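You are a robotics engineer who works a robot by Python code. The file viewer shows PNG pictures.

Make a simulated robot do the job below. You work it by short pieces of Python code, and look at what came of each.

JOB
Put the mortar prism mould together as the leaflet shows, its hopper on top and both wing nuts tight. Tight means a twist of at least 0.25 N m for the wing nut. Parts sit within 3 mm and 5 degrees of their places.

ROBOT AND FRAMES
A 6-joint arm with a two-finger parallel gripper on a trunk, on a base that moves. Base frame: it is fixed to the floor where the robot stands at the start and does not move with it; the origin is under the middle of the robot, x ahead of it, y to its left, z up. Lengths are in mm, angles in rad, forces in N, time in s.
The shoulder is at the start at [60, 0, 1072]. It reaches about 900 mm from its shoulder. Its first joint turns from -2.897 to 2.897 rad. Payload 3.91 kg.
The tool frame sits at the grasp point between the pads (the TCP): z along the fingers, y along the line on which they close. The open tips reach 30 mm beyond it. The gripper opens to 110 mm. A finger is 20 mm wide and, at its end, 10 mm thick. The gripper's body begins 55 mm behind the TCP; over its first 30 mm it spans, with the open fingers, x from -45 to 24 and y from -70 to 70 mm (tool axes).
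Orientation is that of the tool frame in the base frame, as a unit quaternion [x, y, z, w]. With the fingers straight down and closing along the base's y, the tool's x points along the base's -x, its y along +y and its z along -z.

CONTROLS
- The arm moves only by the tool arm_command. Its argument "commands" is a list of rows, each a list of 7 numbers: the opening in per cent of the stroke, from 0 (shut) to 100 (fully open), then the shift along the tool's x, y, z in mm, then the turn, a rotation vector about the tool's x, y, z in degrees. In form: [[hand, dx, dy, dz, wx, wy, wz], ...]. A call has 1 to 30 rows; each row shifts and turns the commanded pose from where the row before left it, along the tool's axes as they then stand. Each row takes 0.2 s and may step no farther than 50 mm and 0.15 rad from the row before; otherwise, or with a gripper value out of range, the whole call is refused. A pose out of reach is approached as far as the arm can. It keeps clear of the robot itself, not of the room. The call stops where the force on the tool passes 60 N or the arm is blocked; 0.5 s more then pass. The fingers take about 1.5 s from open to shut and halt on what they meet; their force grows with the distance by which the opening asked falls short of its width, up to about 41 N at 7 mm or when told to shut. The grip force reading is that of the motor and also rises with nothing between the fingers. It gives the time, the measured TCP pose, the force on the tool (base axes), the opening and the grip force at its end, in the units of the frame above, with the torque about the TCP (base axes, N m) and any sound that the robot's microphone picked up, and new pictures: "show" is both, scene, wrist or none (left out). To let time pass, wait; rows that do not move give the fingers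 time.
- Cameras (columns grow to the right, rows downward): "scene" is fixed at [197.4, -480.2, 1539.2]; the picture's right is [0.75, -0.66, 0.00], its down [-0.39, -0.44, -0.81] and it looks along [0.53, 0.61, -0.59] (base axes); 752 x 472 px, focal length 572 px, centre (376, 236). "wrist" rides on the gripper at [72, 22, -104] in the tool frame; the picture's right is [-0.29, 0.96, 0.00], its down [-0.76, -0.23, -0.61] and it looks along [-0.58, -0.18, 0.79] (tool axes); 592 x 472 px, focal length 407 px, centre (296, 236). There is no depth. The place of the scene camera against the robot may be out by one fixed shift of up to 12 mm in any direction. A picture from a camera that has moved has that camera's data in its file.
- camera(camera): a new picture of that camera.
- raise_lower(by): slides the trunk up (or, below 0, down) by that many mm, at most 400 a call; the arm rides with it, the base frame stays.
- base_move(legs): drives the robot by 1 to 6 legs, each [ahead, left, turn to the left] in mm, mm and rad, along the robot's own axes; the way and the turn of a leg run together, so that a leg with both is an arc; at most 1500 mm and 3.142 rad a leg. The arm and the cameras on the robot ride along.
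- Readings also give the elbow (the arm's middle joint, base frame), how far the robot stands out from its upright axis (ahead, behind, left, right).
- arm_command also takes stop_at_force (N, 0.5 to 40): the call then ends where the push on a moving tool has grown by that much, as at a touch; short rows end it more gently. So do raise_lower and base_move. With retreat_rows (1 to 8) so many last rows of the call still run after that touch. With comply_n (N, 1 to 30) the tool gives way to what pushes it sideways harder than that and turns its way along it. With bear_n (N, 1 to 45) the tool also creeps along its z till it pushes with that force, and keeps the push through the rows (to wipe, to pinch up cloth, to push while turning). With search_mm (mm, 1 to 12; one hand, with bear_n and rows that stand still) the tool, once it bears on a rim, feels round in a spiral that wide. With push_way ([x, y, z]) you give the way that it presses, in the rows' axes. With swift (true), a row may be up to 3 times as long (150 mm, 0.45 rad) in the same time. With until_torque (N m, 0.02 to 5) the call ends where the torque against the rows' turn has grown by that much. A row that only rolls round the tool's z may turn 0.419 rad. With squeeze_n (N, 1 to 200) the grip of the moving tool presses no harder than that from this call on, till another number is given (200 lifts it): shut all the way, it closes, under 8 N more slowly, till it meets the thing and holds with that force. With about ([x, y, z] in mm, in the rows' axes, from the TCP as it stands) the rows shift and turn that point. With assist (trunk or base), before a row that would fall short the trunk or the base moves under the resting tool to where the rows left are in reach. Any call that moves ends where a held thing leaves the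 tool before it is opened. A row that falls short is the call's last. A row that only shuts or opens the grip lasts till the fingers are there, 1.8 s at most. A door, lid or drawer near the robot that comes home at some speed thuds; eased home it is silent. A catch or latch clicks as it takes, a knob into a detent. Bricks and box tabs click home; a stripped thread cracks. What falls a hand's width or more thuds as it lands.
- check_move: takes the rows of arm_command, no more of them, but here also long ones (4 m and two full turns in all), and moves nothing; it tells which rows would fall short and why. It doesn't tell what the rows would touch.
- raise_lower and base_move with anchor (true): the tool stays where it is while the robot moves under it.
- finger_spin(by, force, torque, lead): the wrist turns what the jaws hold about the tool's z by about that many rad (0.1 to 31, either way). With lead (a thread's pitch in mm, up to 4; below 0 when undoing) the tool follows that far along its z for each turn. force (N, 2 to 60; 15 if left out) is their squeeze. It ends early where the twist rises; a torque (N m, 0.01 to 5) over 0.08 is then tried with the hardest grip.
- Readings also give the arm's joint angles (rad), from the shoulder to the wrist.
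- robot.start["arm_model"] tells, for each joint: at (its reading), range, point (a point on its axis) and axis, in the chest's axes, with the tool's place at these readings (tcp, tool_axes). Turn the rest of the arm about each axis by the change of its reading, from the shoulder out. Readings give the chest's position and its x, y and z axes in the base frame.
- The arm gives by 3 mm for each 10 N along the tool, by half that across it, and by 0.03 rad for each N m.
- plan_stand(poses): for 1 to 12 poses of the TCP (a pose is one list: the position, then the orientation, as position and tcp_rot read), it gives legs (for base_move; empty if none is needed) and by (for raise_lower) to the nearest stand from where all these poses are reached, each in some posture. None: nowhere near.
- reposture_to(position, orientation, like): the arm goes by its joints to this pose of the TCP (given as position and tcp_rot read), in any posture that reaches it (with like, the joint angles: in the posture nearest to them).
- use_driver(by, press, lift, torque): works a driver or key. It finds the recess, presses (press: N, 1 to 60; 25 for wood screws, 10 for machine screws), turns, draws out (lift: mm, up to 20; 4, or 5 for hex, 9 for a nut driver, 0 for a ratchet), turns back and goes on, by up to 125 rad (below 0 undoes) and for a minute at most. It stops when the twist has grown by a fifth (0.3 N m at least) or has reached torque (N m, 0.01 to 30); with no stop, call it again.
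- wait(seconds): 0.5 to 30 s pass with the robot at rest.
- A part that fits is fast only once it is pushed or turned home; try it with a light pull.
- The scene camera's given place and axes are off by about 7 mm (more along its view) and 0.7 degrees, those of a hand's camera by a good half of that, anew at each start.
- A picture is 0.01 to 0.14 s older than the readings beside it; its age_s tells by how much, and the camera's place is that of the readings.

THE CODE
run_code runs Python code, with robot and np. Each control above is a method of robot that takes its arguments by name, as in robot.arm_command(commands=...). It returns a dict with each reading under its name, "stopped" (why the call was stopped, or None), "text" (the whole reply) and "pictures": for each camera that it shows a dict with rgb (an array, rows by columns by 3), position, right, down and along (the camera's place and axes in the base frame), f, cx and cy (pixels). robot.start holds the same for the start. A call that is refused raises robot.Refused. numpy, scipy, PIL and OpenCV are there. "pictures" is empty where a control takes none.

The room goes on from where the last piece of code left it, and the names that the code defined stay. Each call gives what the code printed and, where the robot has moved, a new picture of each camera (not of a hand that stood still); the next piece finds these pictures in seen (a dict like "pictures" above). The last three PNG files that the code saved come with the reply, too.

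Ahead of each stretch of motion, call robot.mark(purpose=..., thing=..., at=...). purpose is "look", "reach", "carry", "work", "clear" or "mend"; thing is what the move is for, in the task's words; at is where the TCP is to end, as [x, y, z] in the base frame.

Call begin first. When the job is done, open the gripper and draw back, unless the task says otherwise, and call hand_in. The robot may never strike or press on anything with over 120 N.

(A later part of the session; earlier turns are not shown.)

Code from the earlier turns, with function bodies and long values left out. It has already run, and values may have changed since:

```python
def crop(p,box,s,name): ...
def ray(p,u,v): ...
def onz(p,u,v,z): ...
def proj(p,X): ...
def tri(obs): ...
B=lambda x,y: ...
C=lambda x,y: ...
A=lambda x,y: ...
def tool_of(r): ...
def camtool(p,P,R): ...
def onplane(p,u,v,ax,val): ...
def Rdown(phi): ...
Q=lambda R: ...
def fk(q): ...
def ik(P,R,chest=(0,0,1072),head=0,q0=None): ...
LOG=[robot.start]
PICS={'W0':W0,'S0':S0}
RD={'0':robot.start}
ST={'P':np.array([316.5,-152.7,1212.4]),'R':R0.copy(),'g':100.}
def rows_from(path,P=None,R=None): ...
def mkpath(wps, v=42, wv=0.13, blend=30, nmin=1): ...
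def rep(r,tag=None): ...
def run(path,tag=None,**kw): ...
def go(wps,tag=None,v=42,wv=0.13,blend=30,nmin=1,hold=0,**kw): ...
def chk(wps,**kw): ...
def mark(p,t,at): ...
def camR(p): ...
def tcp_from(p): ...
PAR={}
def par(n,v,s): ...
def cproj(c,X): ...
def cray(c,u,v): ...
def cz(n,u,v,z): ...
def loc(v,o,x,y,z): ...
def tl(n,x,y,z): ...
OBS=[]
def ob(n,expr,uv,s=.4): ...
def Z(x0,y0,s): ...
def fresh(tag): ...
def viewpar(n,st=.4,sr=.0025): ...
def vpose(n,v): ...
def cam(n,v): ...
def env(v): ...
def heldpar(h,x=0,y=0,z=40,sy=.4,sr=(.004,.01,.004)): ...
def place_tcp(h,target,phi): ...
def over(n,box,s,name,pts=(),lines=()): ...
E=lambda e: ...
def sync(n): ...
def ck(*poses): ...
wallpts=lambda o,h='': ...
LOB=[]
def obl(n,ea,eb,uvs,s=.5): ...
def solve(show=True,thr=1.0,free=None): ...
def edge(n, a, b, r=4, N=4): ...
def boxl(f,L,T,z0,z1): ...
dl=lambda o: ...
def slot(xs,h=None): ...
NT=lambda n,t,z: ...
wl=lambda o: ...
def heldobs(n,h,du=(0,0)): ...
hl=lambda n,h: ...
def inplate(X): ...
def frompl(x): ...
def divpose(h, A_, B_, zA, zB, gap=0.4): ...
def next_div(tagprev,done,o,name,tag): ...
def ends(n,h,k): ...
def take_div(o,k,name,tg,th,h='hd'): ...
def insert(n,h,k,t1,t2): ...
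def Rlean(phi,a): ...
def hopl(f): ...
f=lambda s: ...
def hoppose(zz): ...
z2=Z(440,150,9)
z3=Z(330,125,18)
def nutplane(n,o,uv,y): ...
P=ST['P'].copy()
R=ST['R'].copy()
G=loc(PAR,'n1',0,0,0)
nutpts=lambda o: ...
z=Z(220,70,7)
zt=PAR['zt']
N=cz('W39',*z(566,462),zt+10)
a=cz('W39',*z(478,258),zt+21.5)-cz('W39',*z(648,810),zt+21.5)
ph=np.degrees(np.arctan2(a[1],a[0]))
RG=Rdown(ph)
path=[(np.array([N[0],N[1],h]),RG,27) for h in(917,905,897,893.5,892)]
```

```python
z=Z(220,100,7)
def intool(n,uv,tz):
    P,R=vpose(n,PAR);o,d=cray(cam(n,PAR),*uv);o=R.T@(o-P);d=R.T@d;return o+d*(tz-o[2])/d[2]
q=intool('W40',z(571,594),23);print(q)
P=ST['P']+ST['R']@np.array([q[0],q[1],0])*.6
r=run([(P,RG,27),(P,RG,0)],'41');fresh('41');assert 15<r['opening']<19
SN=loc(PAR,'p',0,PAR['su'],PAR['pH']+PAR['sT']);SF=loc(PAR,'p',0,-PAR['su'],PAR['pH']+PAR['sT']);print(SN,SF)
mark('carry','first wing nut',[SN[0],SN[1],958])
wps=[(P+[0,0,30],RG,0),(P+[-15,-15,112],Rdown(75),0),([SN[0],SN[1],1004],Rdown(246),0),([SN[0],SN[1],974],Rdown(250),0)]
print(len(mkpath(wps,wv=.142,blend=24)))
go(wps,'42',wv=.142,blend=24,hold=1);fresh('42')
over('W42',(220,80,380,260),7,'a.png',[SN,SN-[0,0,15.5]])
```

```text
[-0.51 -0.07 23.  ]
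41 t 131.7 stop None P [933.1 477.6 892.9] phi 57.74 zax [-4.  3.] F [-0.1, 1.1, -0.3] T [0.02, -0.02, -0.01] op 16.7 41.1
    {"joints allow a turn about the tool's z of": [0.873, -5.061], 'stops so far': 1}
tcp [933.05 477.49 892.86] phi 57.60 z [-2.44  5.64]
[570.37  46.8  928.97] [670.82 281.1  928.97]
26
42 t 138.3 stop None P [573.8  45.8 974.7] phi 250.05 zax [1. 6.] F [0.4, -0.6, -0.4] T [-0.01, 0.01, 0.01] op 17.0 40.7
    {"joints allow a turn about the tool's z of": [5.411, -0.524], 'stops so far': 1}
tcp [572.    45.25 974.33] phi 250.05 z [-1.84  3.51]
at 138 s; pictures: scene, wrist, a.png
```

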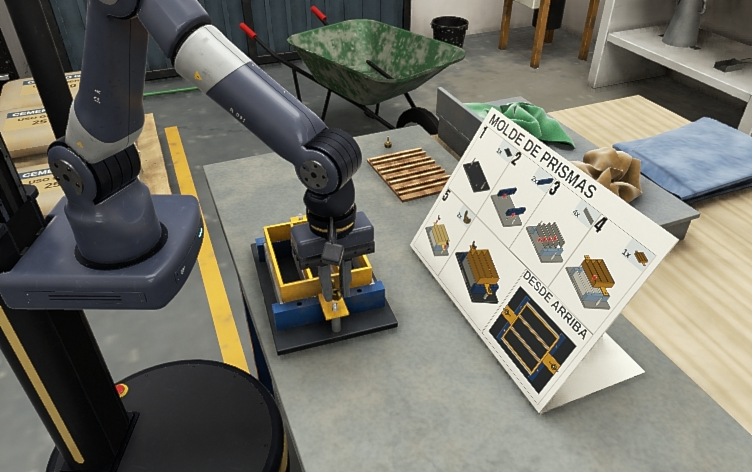

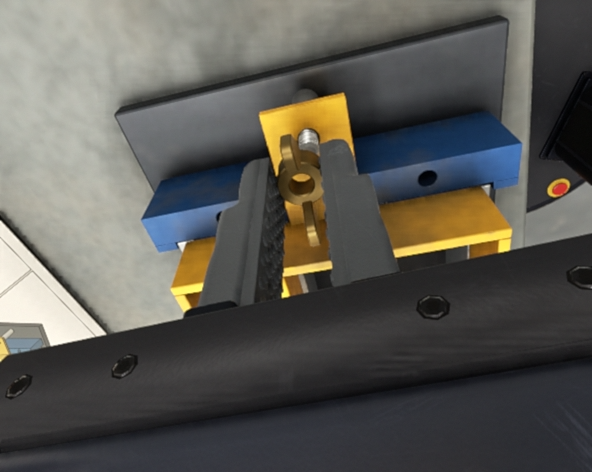

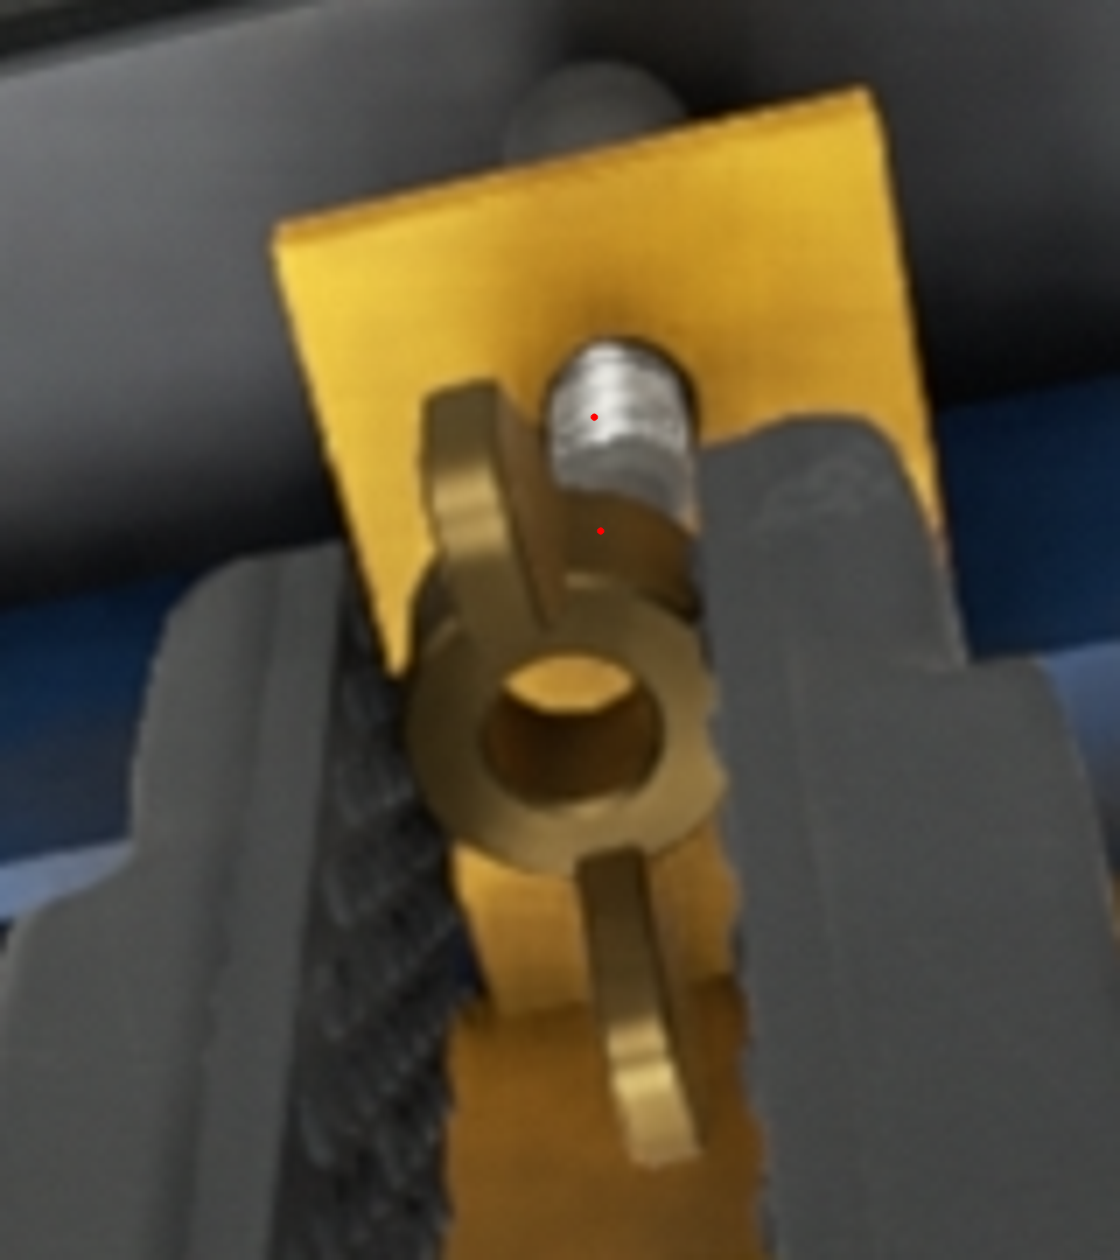

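```python
viewpar('W42',1.0);z=Z(220,80,7)
ob('W42',"L('p',0,su,pH+wH+3)",z(622,408),.7)
obl('W42',"L('p',0,su,pH+wH)","L('p',0,su,pH+sT)",[z(623,470)],.4)
ob('W42',"L('p',otW,otE,pH+wH+3)",z(881,110),1);ob('W42',"L('p',-otW,otE,pH+wH+3)",z(273,250),1)
obl('W42',"L('p',-pW,pL,pH-.7)","L('p',-pW,0,pH-.7)",edge('W42',(117,120),(150,187),3,2),.6)
obl('W42',"L('p',pW,pL,pH-.7)","L('p',pW,0,pH-.7)",edge('W42',(508,28),(502,115),3,2),.6)
obl('W42',"L('p',pW,pL,.7)","L('p',-pW,pL,.7)",edge('W42',(130,104),(490,17),3,4),.8)
solve(['eW42'],free=['eW42'])
q=intool('W42',z(573,731),23);print(q)
P,R=vpose('W42',PAR);print('stud in tool',R.T@(SN-P),P,ST['P'])
over('W42',(100,0,540,270),3.3,'a.png',[SN,SN-[0,0,15.5],E("L('p',hs,pu+.3,pH+wH)")])
print(RD['42']['joint angles'],RD['42']['chest position'],RD['42']['robot x, y, heading'],RD['42']['trunk travel left (down, up)'])
```

```text
eW42tx 1.52±0.21; eW42rx 0.0036±0.0025; eW42ty -0.61±0.28; eW42ry -0.0008±0.0018; eW42tz -0.06±0.32; eW42rz -0.0003±0.0021
rms 0.6369604801995233
   W29 L('n2',nW,0,nT) [ 1.31 -0.82]
   W30 L('n2',nW,0,nT) [ 1.44 -0.89]
   W30 L('n2',-nW,0,nT) [ 1.56 -0.97]
   W42 L('p',otW,otE,pH+wH+3) [-0.93 -1.71]
   W42 L('p',-otW,otE,pH+wH+3) [-1.04 -1.81]
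   W36 H('W36','hg',50,oR-ot/2,0)|H('W36','hg',-80,oR-ot/2,0) [ 0.29 -0.2  -1.59]
[-0.37  0.08 23.  ]
stud in tool [-0.66  3.54 45.32] [573.52  44.64 974.27] [570.37  46.8  974.  ]
[0.431, 0.623, 0.0, 1.508, 0.003, 1.014, -2.389] [348.3, 505.5, 1070.9] [346.7, 506.2, -0.73] [-512.0, 78.0]
at 138 s; pictures: a.png
```

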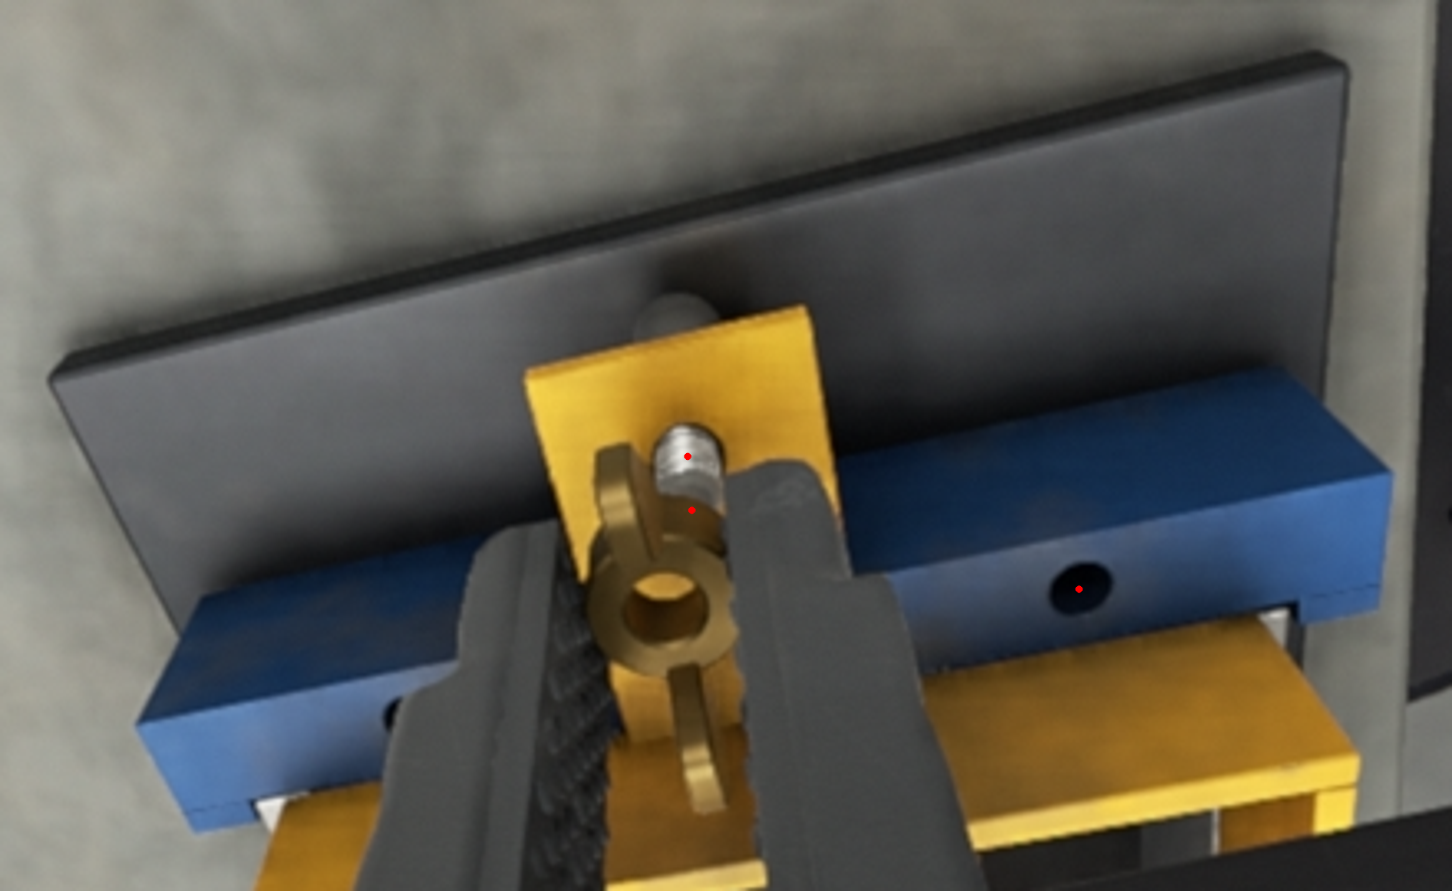

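```python
sync('W42');RN=Rdown(250);c=SN-RN@np.array([q[0],q[1],0])
path=[(np.array([c[0],c[1],h]),RN,0) for h in(969,965,963,961.5,960,958,956,954,952,950,948,946)]
r=run(path,'43',stop_at_force=5);fresh('43')
over('W43',(220,100,380,260),7,'a.png',[SN,SN-[0,0,15.5]]);crop(PICS['S43'],(305,270,365,340),14,'b.png')
```

```text
sync [573.52  44.64 974.27]
43 t 139.8 stop stopped in row 5: the force on the tool changed by as much as was asked; the commanded pose now lies on the row's line, as far along as the tool got P [569.6  47.8 962.9] phi 250.05 zax [ 2. -3.] F [0.0, 0.0, -0.4] T [-0.02, -0.03, 0.02] op 17.0 41.0
    {"joints allow a turn about the tool's z of": [5.411, -0.524], 'stops so far': 1, 'stopped in row 5': "the force on the tool changed by as much as was asked; the commanded pose now lies on the row's line, as far along as the tool got"}
tcp [569.94  46.11 963.76] phi 249.97 z [ 1.51 -6.82]
at 140 s; pictures: scene, wrist, a.png, b.png
```

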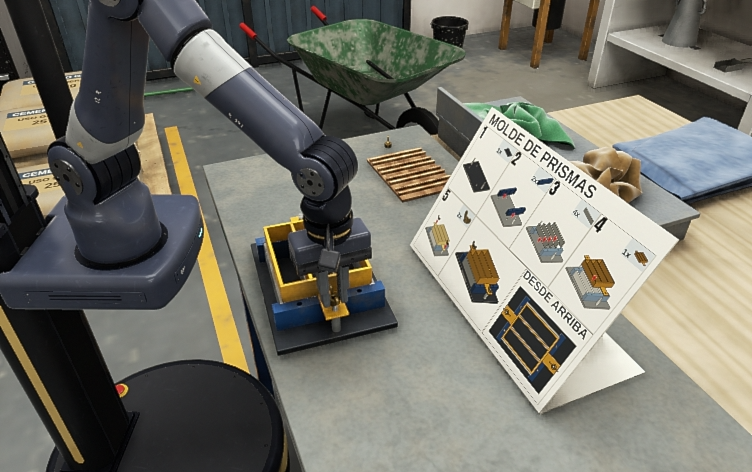

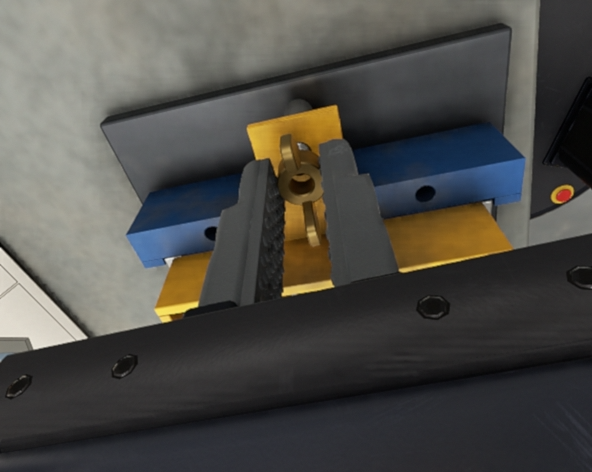

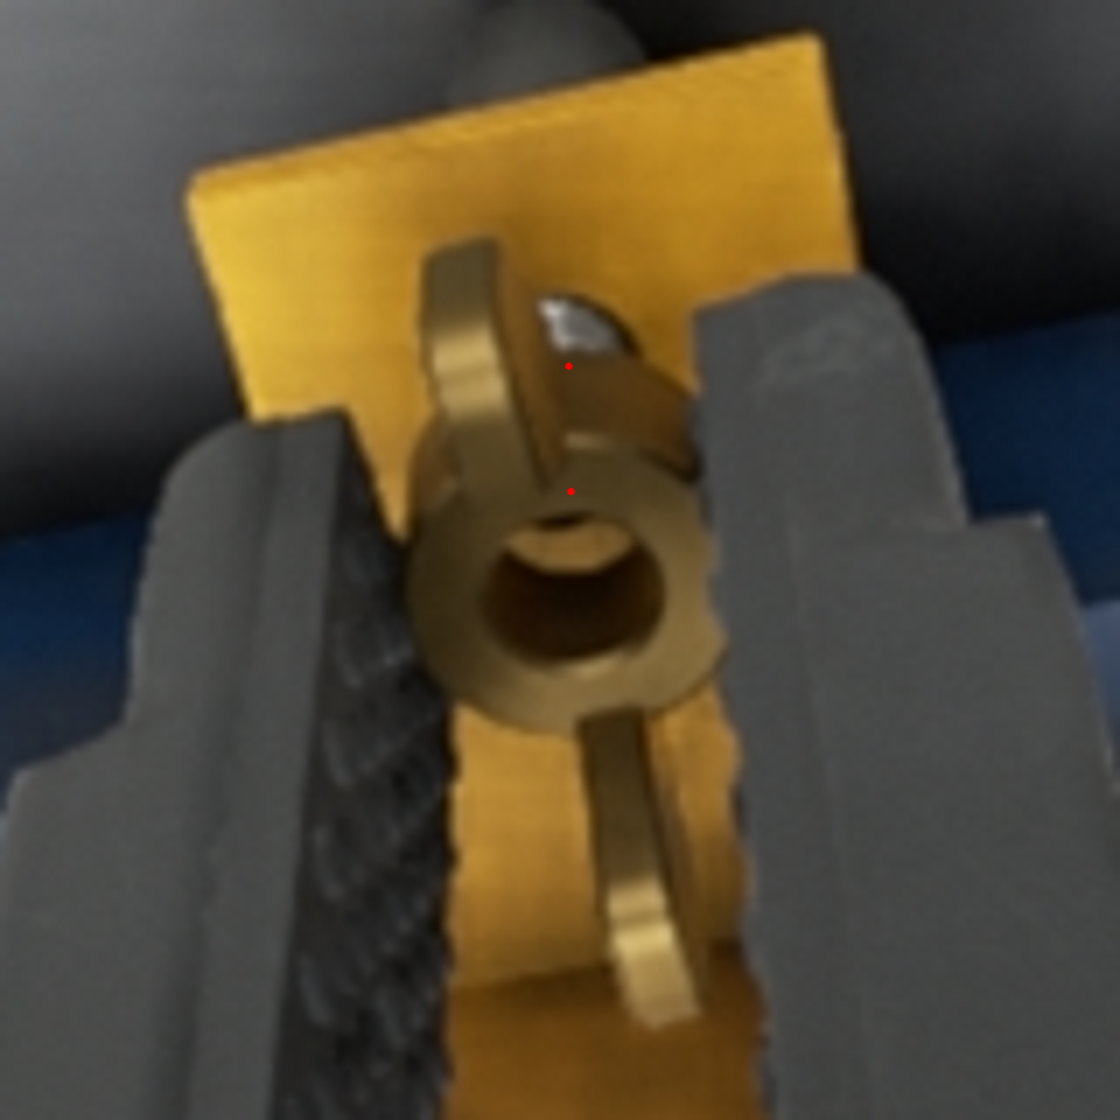

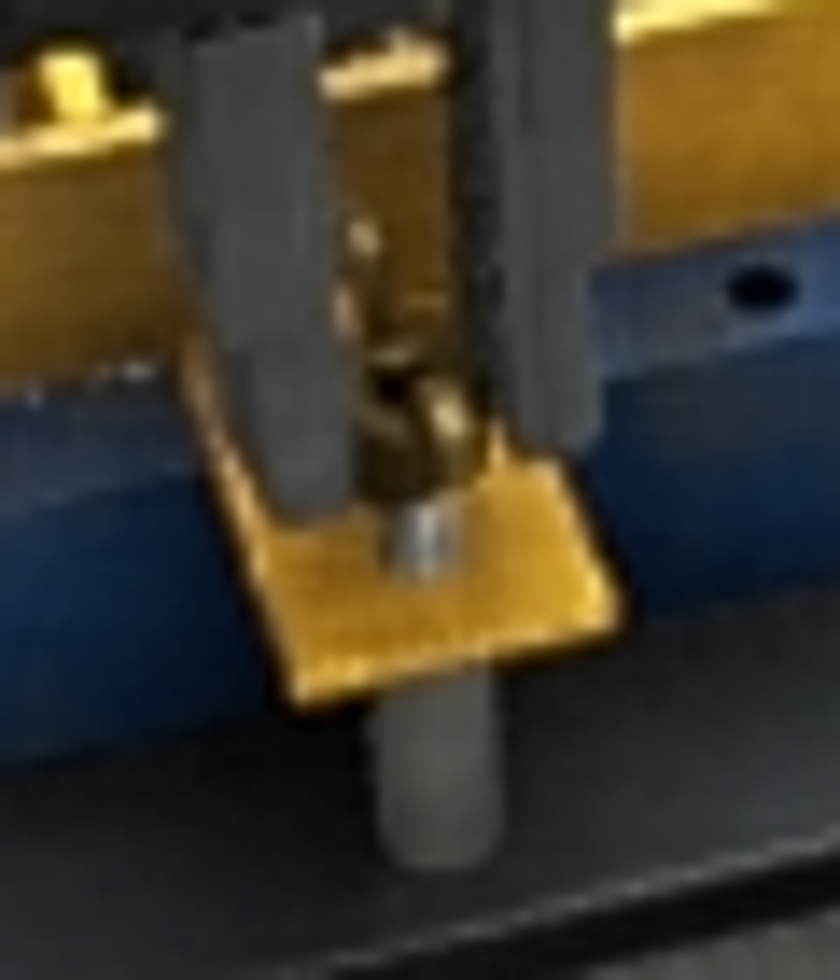

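```python
def autofit(n,segs,pts=(),r=4,st=1.0,it=2):
    viewpar(n,st)
    for i in range(it):
        LOB[:]=[o for o in LOB if o[0]!=n];OBS[:]=[o for o in OBS if o[0]!=n]
        for e,uv,s in pts: ob(n,e,uv,s)
        for ea,eb,N in segs:
            a,b=cproj(cam(n,PAR),np.array([E(ea),E(eb)]))
            obl(n,ea,eb,edge(n,a,b,r if i==0 else 2,N),.6)
        O,L_=OBS[:],LOB[:];OBS[:]=[o for o in O if o[0]==n];LOB[:]=[o for o in L_ if o[0]==n]
        try: solve(['e'+n] if i==it-1 else False,free=['e'+n+'t','e'+n+'r'])
        finally: OBS[:]=O;LOB[:]=L_
segsN=[("L('p',-pW,pL-4,pH-.7)","L('p',-pW,108,pH-.7)",2),("L('p',pW,pL-4,pH-.7)","L('p',pW,108,pH-.7)",2),("L('p',90,pL,.7)","L('p',-90,pL,.7)",4)]
for n in('W42','W43'):
    print(n,[inplate(cz(n,*uv,PAR['zt']+PAR['pH']+PAR['wH']+3)) for uv in ([Z(220,80,7)(881,110),Z(220,80,7)(273,250)] if n=='W42' else [Z(220,100,7)(827,57),Z(220,100,7)(187,200)])])
z=Z(220,100,7)
TB=[inplate(cz('W42',*uv,PAR['zt']+PAR['pH']+PAR['wH']+3)) for uv in [Z(220,80,7)(881,110),Z(220,80,7)(273,250)]]
autofit('W43',segsN,[("L('p',%f,%f,pH+wH+3)"%tuple(t[:2]),uv,.5) for t,uv in zip(TB,[z(827,57),z(187,200)])])
P,R=vpose('W43',PAR);print('stud in tool',R.T@(SN-P),'nut',intool('W43',z(572,591),23),P)
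```

```text
W42 [array([ 18.39, 141.73,  42.22]), array([-17.93, 141.65,  42.22])]
W43 [array([ 17.74, 142.05,  42.22]), array([-18.9 , 142.04,  42.22])]
rms 0.4985369954033485
eW43tx -0.31±0.19; eW43rx 0.0035±0.0023; eW43ty 0.97±0.21; eW43ry -0.0005±0.0017; eW43tz -1.11±0.28; eW43rz 0.0003±0.0018
rms 0.48745855464665216
stud in tool [-0.07 -0.69 33.69] nut [-0.35  0.03 23.  ] [569.63  47.08 962.66]
at 140 s; pictures: none, as the robot has not moved
```

```python
sync('W43');c=SN-RN@np.array([q[0],q[1],0])
mark('work','first wing nut',[SN[0],SN[1],947])
path=[(np.array([c[0],c[1],h]),RN,0) for h in(962.7,962,961,960,959,958,956,954,952,950,948,946)]
r=run(path,'44',stop_at_force=7);fresh('44')
autofit('W44',segsN)
P,R=vpose('W44',PAR);print('stud in tool',R.T@(SN-P),P)
over('W44',(220,100,380,260),7,'a.png',[SN,SN-[0,0,15.5]])
```

```text
sync [569.63  47.08 962.66]
44 t 142.5 stop stopped in row 11: the force on the tool changed by as much as was asked; the commanded pose now lies on the row's line, as far along as the tool got P [570.9  46.5 955. ] phi 250.21 zax [-6.  1.] F [-2.2, 1.3, 0.9] T [-0.01, 0.05, -0.02] op 17.0 40.8
    {"joints allow a turn about the tool's z of": [5.411, -0.524], 'stops so far': 1, 'stopped in row 11': "the force on the tool changed by as much as was asked; the commanded pose now lies on the row's line, as far along as the tool got"}
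tcp [569.52  45.2  953.42] phi 249.99 z [-6.13  1.55]
rms 0.07983292997658814
eW44tx 0.58±0.33; eW44rx 0.0004±0.0024; eW44ty 0.86±0.28; eW44ry -0.0004±0.0024; eW44tz 0.64±0.28; eW44rz 0.0001±0.0019
rms 0.0756762083011702
stud in tool [-0.78 -0.16 25.09] [570.1   46.07 954.06]
at 142 s; pictures: scene, wrist, a.png
```

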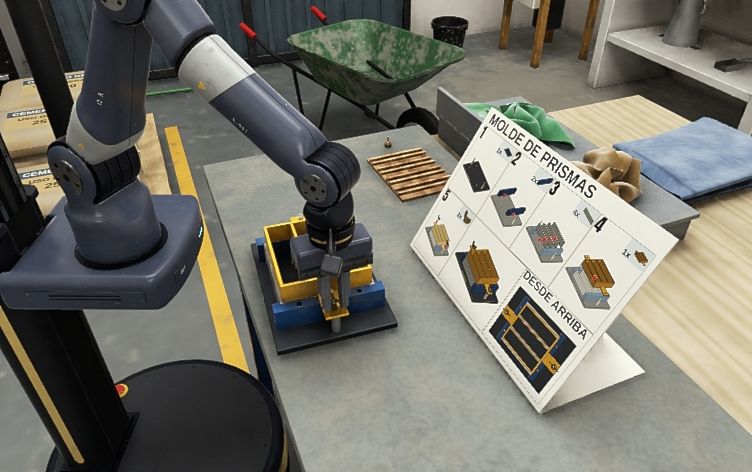

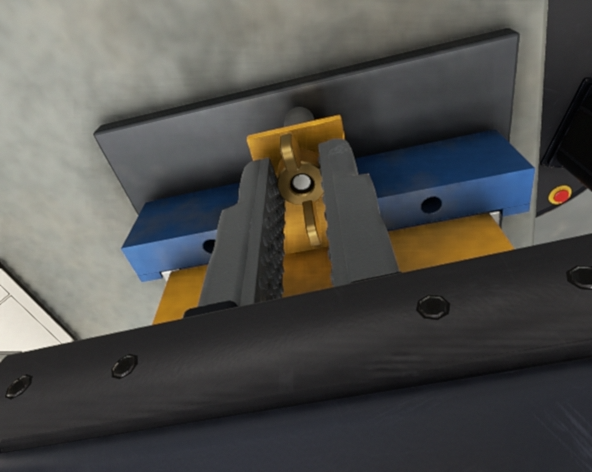

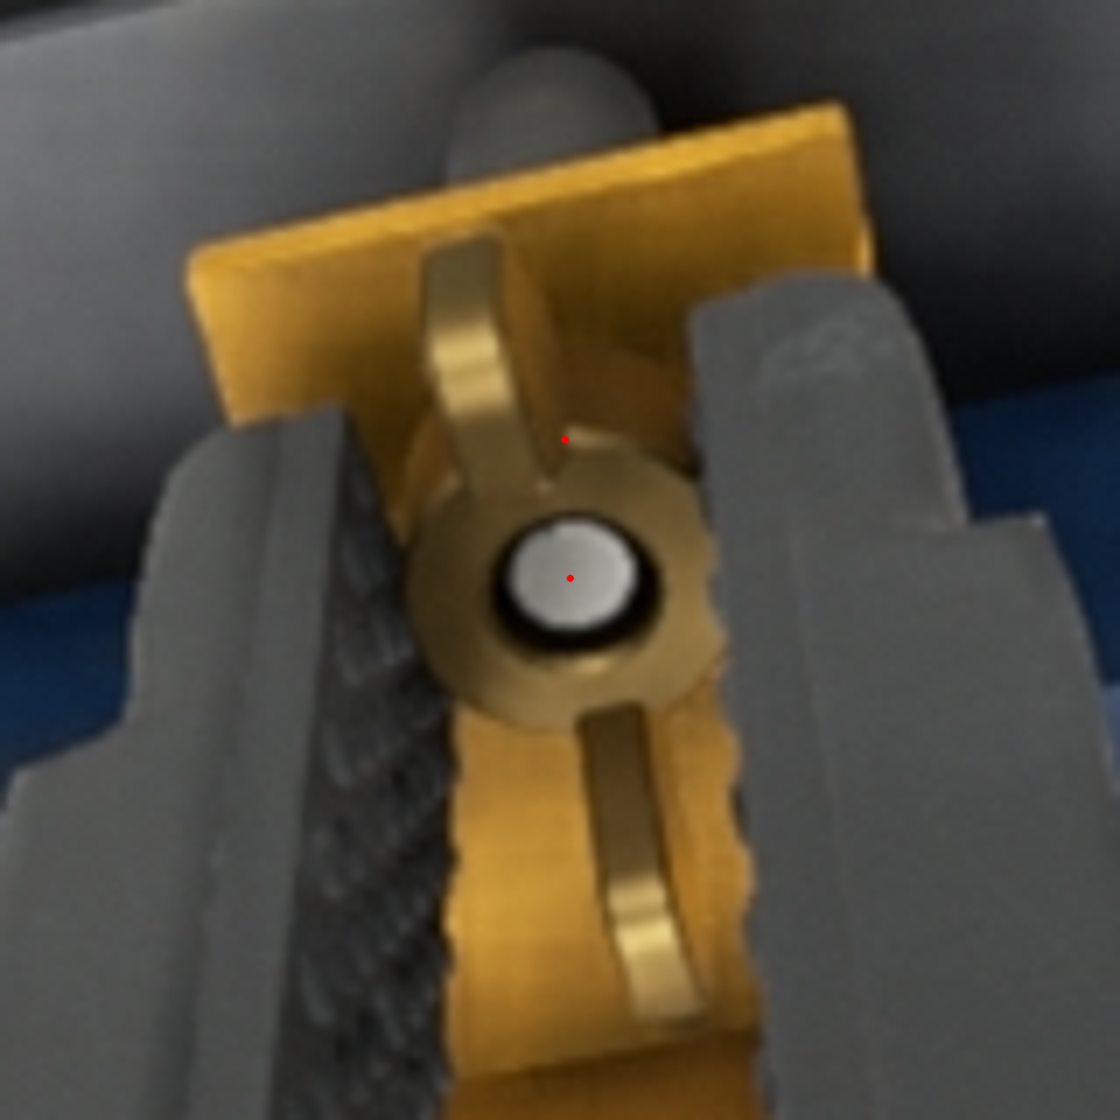

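```python
def roll(deg,g,tag=None,pre=(),post=(),step=22,**kw):
    n=int(np.ceil(abs(deg)/step));rows=list(pre)+[[g,0,0,0,0,0,deg/n]]*n+list(post)
    if tag: kw['show']='both'
    r=robot.arm_command(commands=[[float(x) for x in w] for w in rows],**kw);rep(r,tag);print('   J6',r['joint angles'][6])
    ST['P'],ST['R']=tool_of(r);ST['g']=rows[-1][0];return r
r=roll(295,0,'45',step=18,bear_n=4,until_torque=.35);fresh('45')
crop(PICS['W45'],(220,100,380,260),7,'a.png');crop(PICS['S45'],(305,270,365,340),14,'b.png')
```

```text
45 t 146.3 stop None P [569.9  46.6 953. ] phi 314.82 zax [-3.  3.] F [0.4, -1.2, 3.9] T [-0.01, -0.01, 0.02] op 17.0 41.4
    {"joints allow a turn about the tool's z of": [0.175, -5.76], 'stops so far': 1}
   J6 2.761
tcp [570.42  45.96 953.34] phi 314.88 z [-0.91  1.64]
at 146 s; pictures: scene, wrist, a.png, b.png
```

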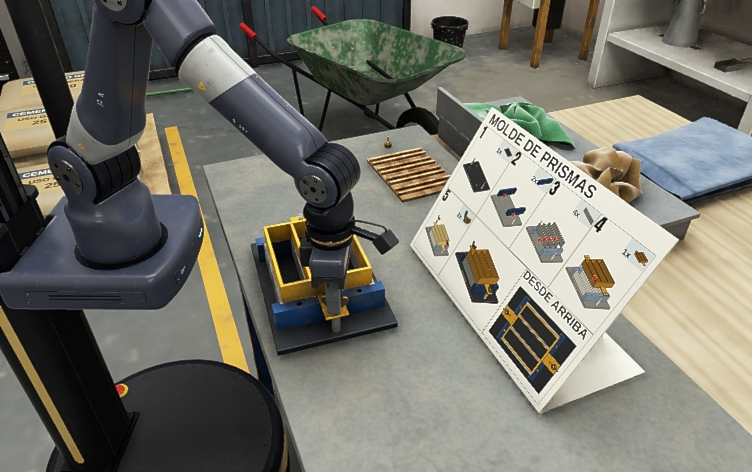

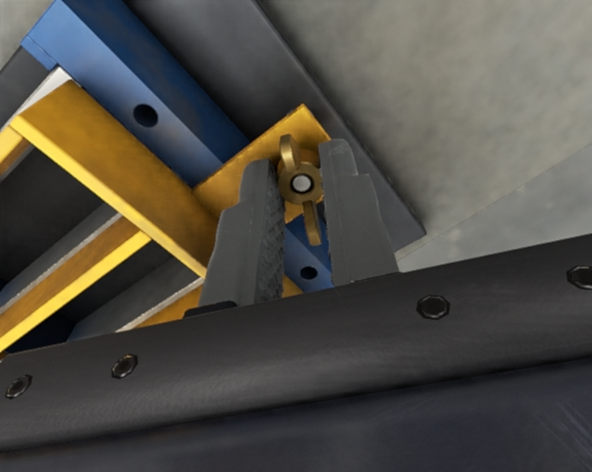

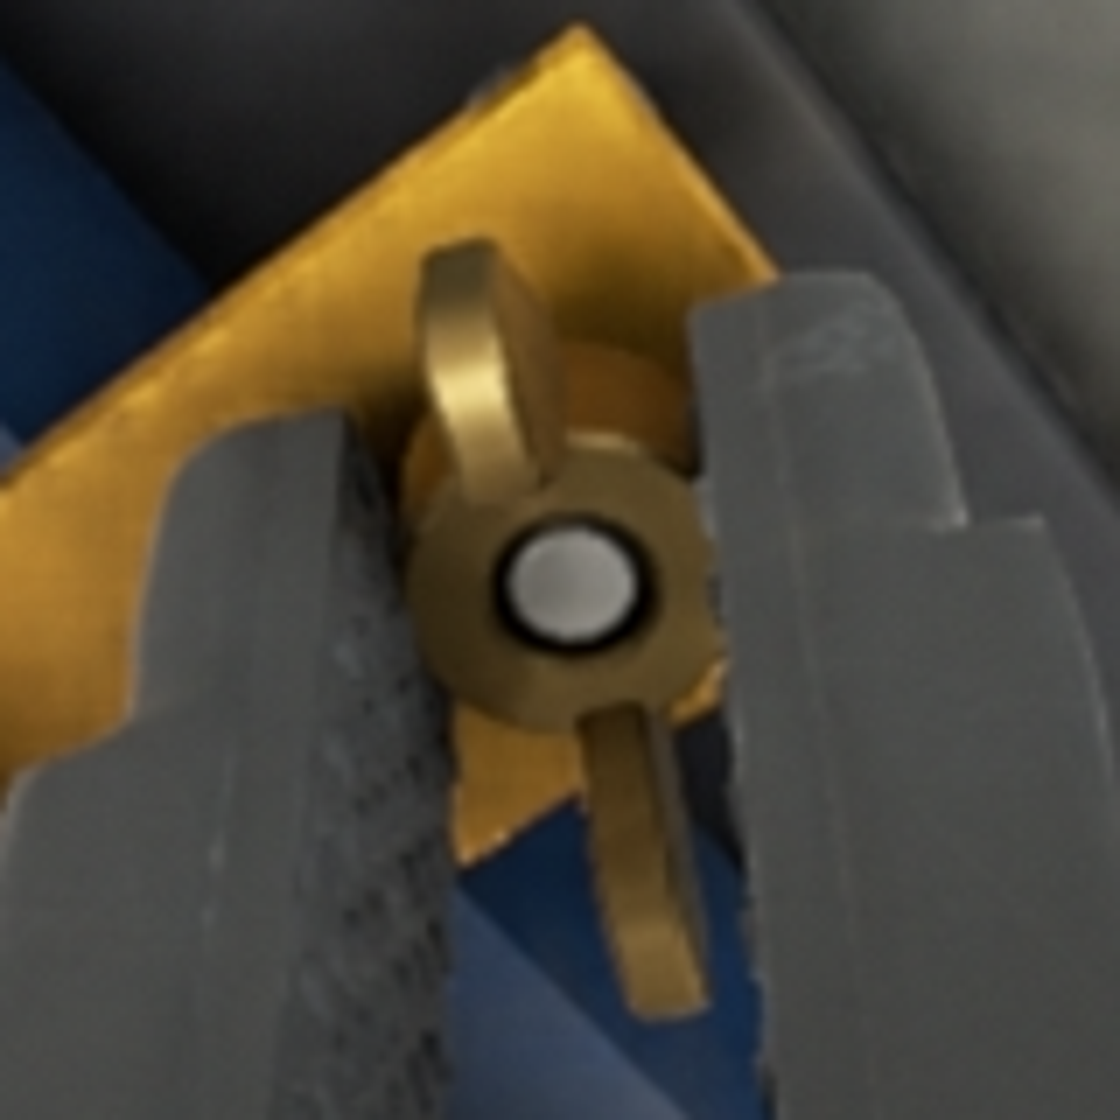

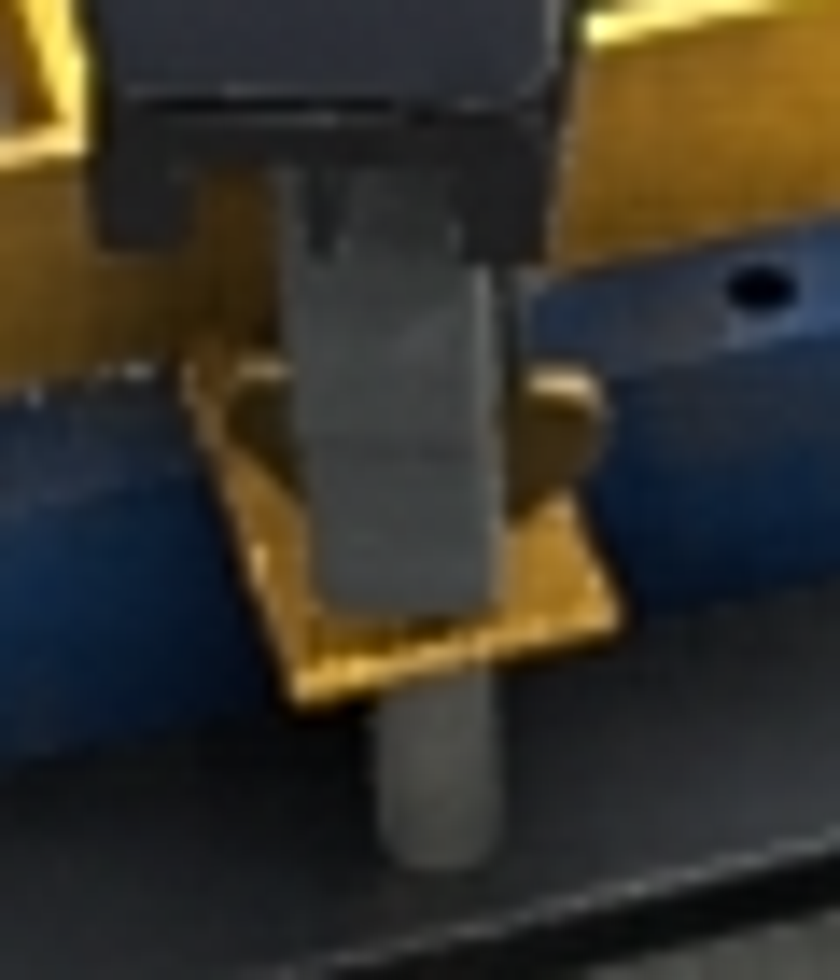

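```python
OP=46.5
r=roll(-180,OP,'46',pre=[[OP,0,0,0,0,0,0]],step=23);fresh('46')
crop(PICS['W46'],(200,90,400,270),5,'a.png')
```

```text
46 t 149.4 stop None P [571.2  47.4 951.8] phi 135.33 zax [-3. -1.] F [1.0, 0.3, -0.6] T [0.02, 0.02, -0.01] op 51.0 0.1
    {"joints allow a turn about the tool's z of": [3.316, -2.618], 'stops so far': 1}
   J6 -0.387
tcp [570.94  47.51 952.06] phi 135.12 z [-1.12  1.48]
at 149 s; pictures: scene, wrist, a.png
```

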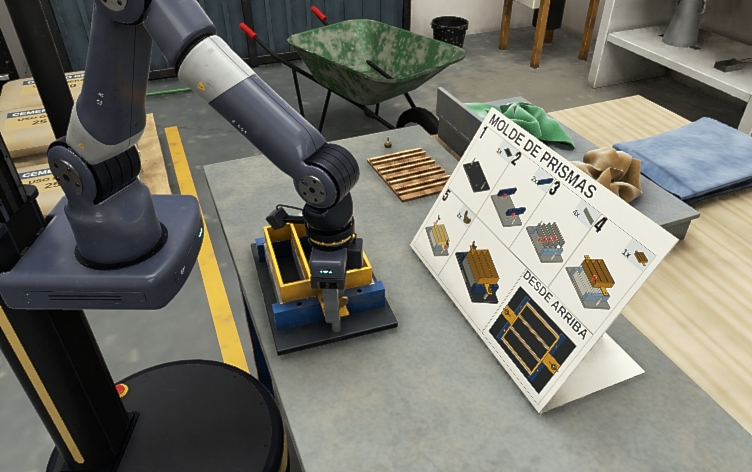

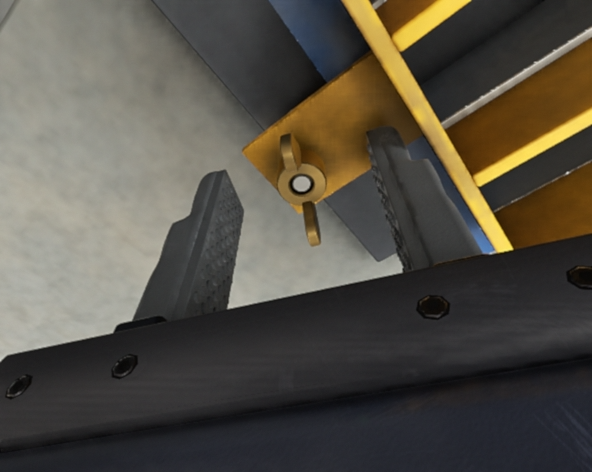

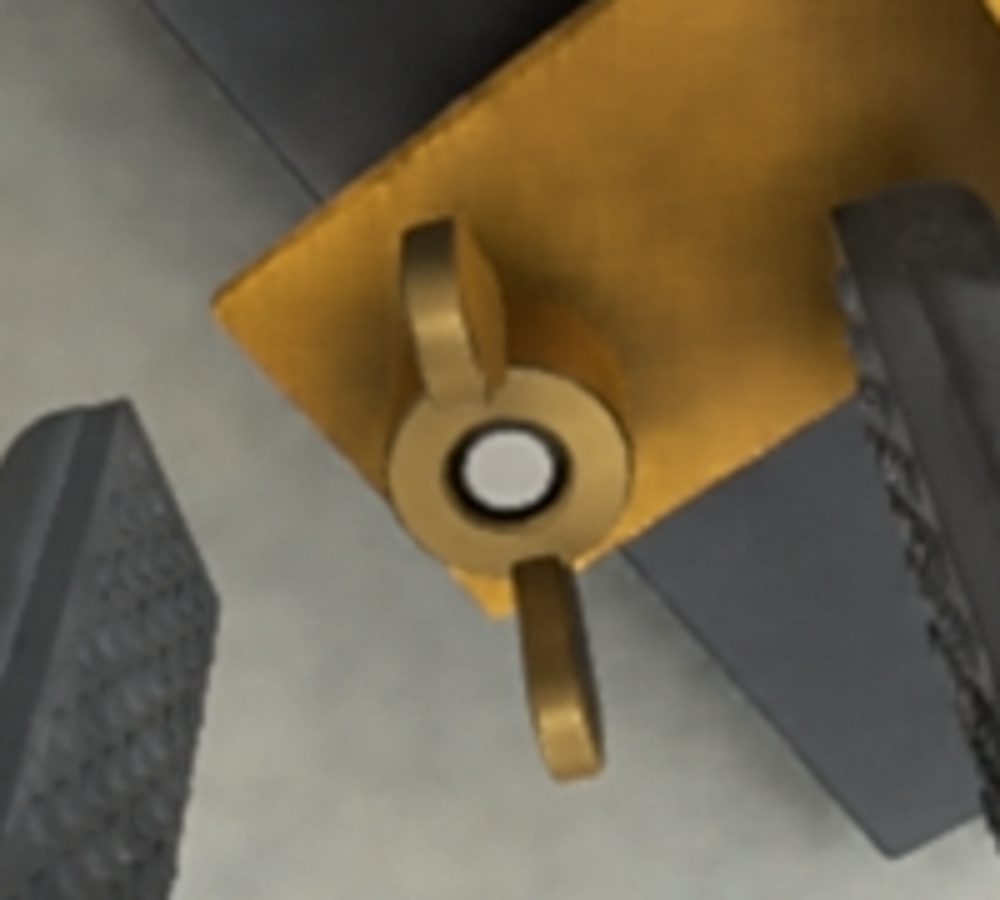

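```python
def fwd(tag=None,deg=180,step=23,tq=.25): return roll(deg,0,tag,pre=[[0,0,0,0,0,0,0]],step=step,until_torque=tq)
def back(tag=None,deg=180,dz=.6,dxy=(0,0)): return roll(-deg,OP,tag,pre=[[OP,0,0,0,0,0,0]],post=[[OP,dxy[0],dxy[1],dz,0,0,0]],step=23)
def rep(r,tag=None):
    LOG.append(r);P,R=tool_of(r)
    print(tag,'t',r['time'],'stop',r['stopped'],'P',P,'phi %.1f'%(np.degrees(np.arctan2(R[1,0],R[0,0]))%360),'zax',np.round(R[:2,2]*1000,0),'F',r['ft_force'],'T',r['wrist_torque'],'op',r['opening'])
    ex={k:v for k,v in r.items() if k not in robot.start and not k.startswith(('joints allow','stops so','stopped in'))}
    if ex: print('   ',ex)
    if tag:
        RD[tag]=r
        for k,p in r['pictures'].items(): PICS[k[0].upper()+tag]=p
    return r
for i in range(5):
    r=fwd()
    if r['stopped'] or abs(r['wrist_torque'][2])>.12 or np.linalg.norm(r['ft_force'])>12: break
    r=back()
    if r['stopped']: break
fresh('47');crop(PICS['W47'],(200,90,400,270),5,'a.png');crop(PICS['S47'],(305,270,365,340),14,'b.png')
```

```text
None t 152.3 stop None P [569.1  47.2 951.2] phi 315.1 zax [-3.  3.] F [-0.1, 1.5, 0.0] T [0.14, 0.11, 0.03] op 17.0
   J6 2.756
None t 155.2 stop None P [571.1  45.7 952.2] phi 135.1 zax [-4. -0.] F [-0.2, 0.0, -0.2] T [0.05, -0.01, 0.0] op 51.0
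   J6 -0.382
None t 158.1 stop None P [569.9  48.3 951.2] phi 315.2 zax [-3.  3.] F [-1.0, 0.4, 0.0] T [0.01, 0.0, 0.06] op 16.6
   J6 2.758
None t 160.9 stop None P [570.2  46.4 949.9] phi 135.3 zax [-3. -3.] F [-0.2, -0.5, -0.9] T [0.0, 0.0, -0.03] op 50.9
   J6 -0.382
None t 163.7 stop None P [570.5  48.1 950.2] phi 315.3 zax [-1.  7.] F [-1.8, 2.4, -0.5] T [-0.02, -0.01, 0.04] op 16.6
   J6 2.752
None t 166.6 stop None P [570.6  47.6 950.3] phi 135.6 zax [-1. -2.] F [-0.4, -0.4, 0.6] T [-0.04, 0.02, 0.02] op 50.7
   J6 -0.393
None t 169.5 stop None P [570.9  47.8 949.7] phi 315.2 zax [ 0. -0.] F [0.7, 0.1, 0.9] T [-0.04, -0.01, 0.04] op 16.8
   J6 2.754
None t 172.1 stop None P [571.3  46.9 951.4] phi 135.3 zax [-5.  4.] F [0.2, -0.2, -0.2] T [0.01, 0.01, 0.03] op 50.7
   J6 -0.386
None t 175.0 stop None P [570.3  48.5 949.2] phi 315.0 zax [-2.  1.] F [-2.1, 1.5, 0.0] T [-0.08, -0.01, 0.05] op 16.7
   J6 2.761
None t 177.9 stop None P [569.6  48.  949. ] phi 135.2 zax [-3.  3.] F [-0.4, 0.4, 0.6] T [0.0, 0.02, 0.0] op 50.7
   J6 -0.386
tcp [570.44  46.58 948.46] phi 135.11 z [-2.    4.14]
at 178 s; pictures: scene, wrist, a.png, b.png
```

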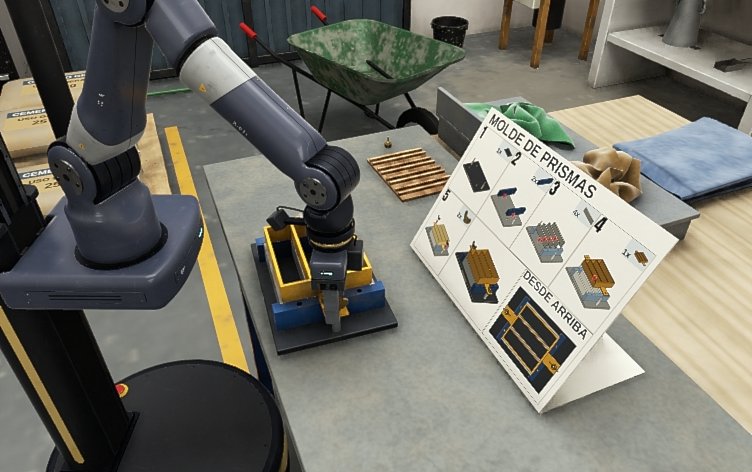

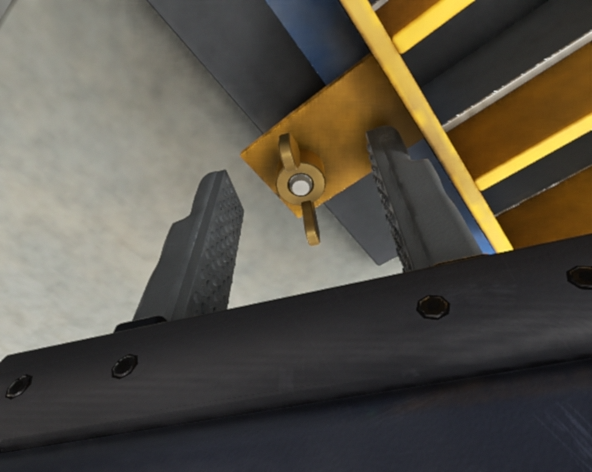

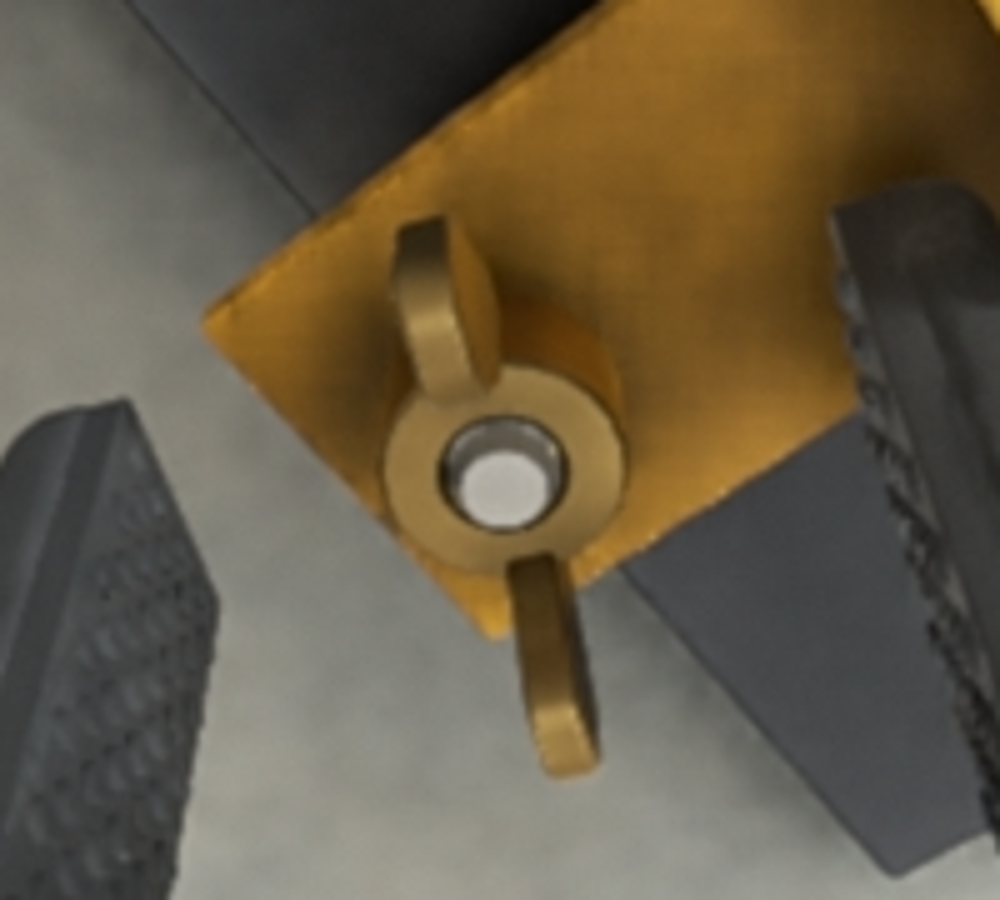

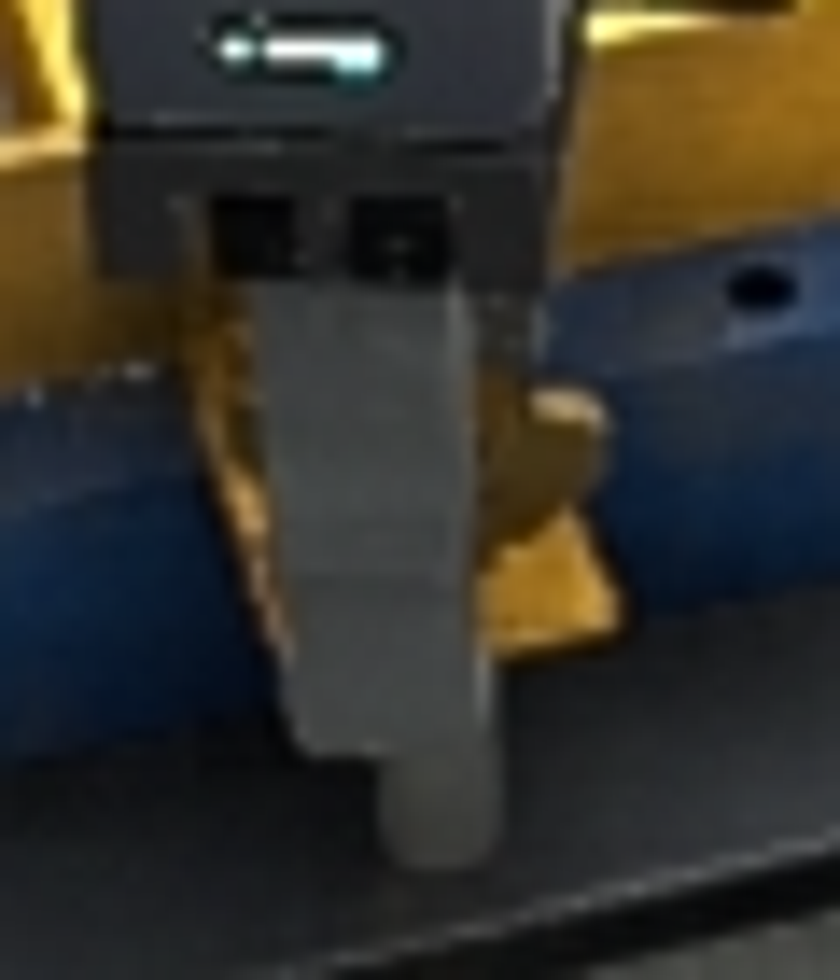

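```python
for i in range(6):
    r=fwd(step=18 if i<2 else 12)
    if r['stopped'] or abs(r['wrist_torque'][2])>.12 or np.linalg.norm(r['ft_force'])>12: break
    r=back(dz=.45)
    if r['stopped']: break
print(r['text'])
fresh('48');crop(PICS['W48'],(200,90,400,270),5,'a.png');crop(PICS['S48'],(305,270,365,340),14,'b.png')
```

```text
None t 180.9 stop None P [570.3  47.5 947.1] phi 315.1 zax [-4.  2.] F [-2.9, 0.5, -0.4] T [0.14, -0.12, 0.05] op 16.4
   J6 2.761
None t 183.7 stop None P [570.4  47.1 947.3] phi 135.2 zax [1. 2.] F [-1.1, -0.5, 0.1] T [0.0, 0.0, 0.03] op 50.9
   J6 -0.391
None t 186.9 stop None P [569.9  47.8 946.7] phi 315.2 zax [-3. -1.] F [-0.2, 1.1, -0.3] T [0.06, 0.07, 0.11] op 16.8
   J6 2.758
None t 189.8 stop None P [570.5  47.  948.1] phi 135.4 zax [0. 0.] F [0.5, 0.4, -0.4] T [0.02, -0.03, -0.01] op 50.7
   J6 -0.389
None t 193.1 stop stopped in row 11: the torque grew by the amount asked; the commanded pose is now the measured one P [570.7  47.2 947.9] phi 28.1 zax [-2. -0.] F [0.6, -0.1, 0.9] T [0.0, -0.01, -0.06] op 15.9
   J6 1.484
time: 193.1
position: [570.7, 47.2, 947.9]
tcp_rot: [0.97, 0.243, -0.001, 0.0]
ft_force: [0.6, -0.1, 0.9]
wrist_torque: [0.0, -0.01, -0.06]
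opening: 15.9
grasp_force: 41.3
joint angles: [0.433, 0.663, 0.0, 1.543, -0.002, 0.935, 1.484]
elbow: [470.1, 280.1, 1376.4]
joints allow a turn about the tool's z of: [1.396, -4.363]
trunk travel left (down, up): [-512.0, 78.0]
robot x, y, heading: [346.7, 506.1, -0.73]
stands out: [541.0, 296.0, 296.0, 296.0]
chest position: [348.3, 505.6, 1071.0]
chest axes: [[0.7435, -0.6688, -0.0007], [0.6688, 0.7435, 0.0], [0.0005, -0.0004, 1.0]]
stops so far: 1
stopped in row 11: the torque grew by the amount asked; the commanded pose is now the measured one
tcp [572.73  47.87 948.66] phi 28.08 z [1.88 0.17]
at 193 s; pictures: scene, wrist, a.png, b.png
```

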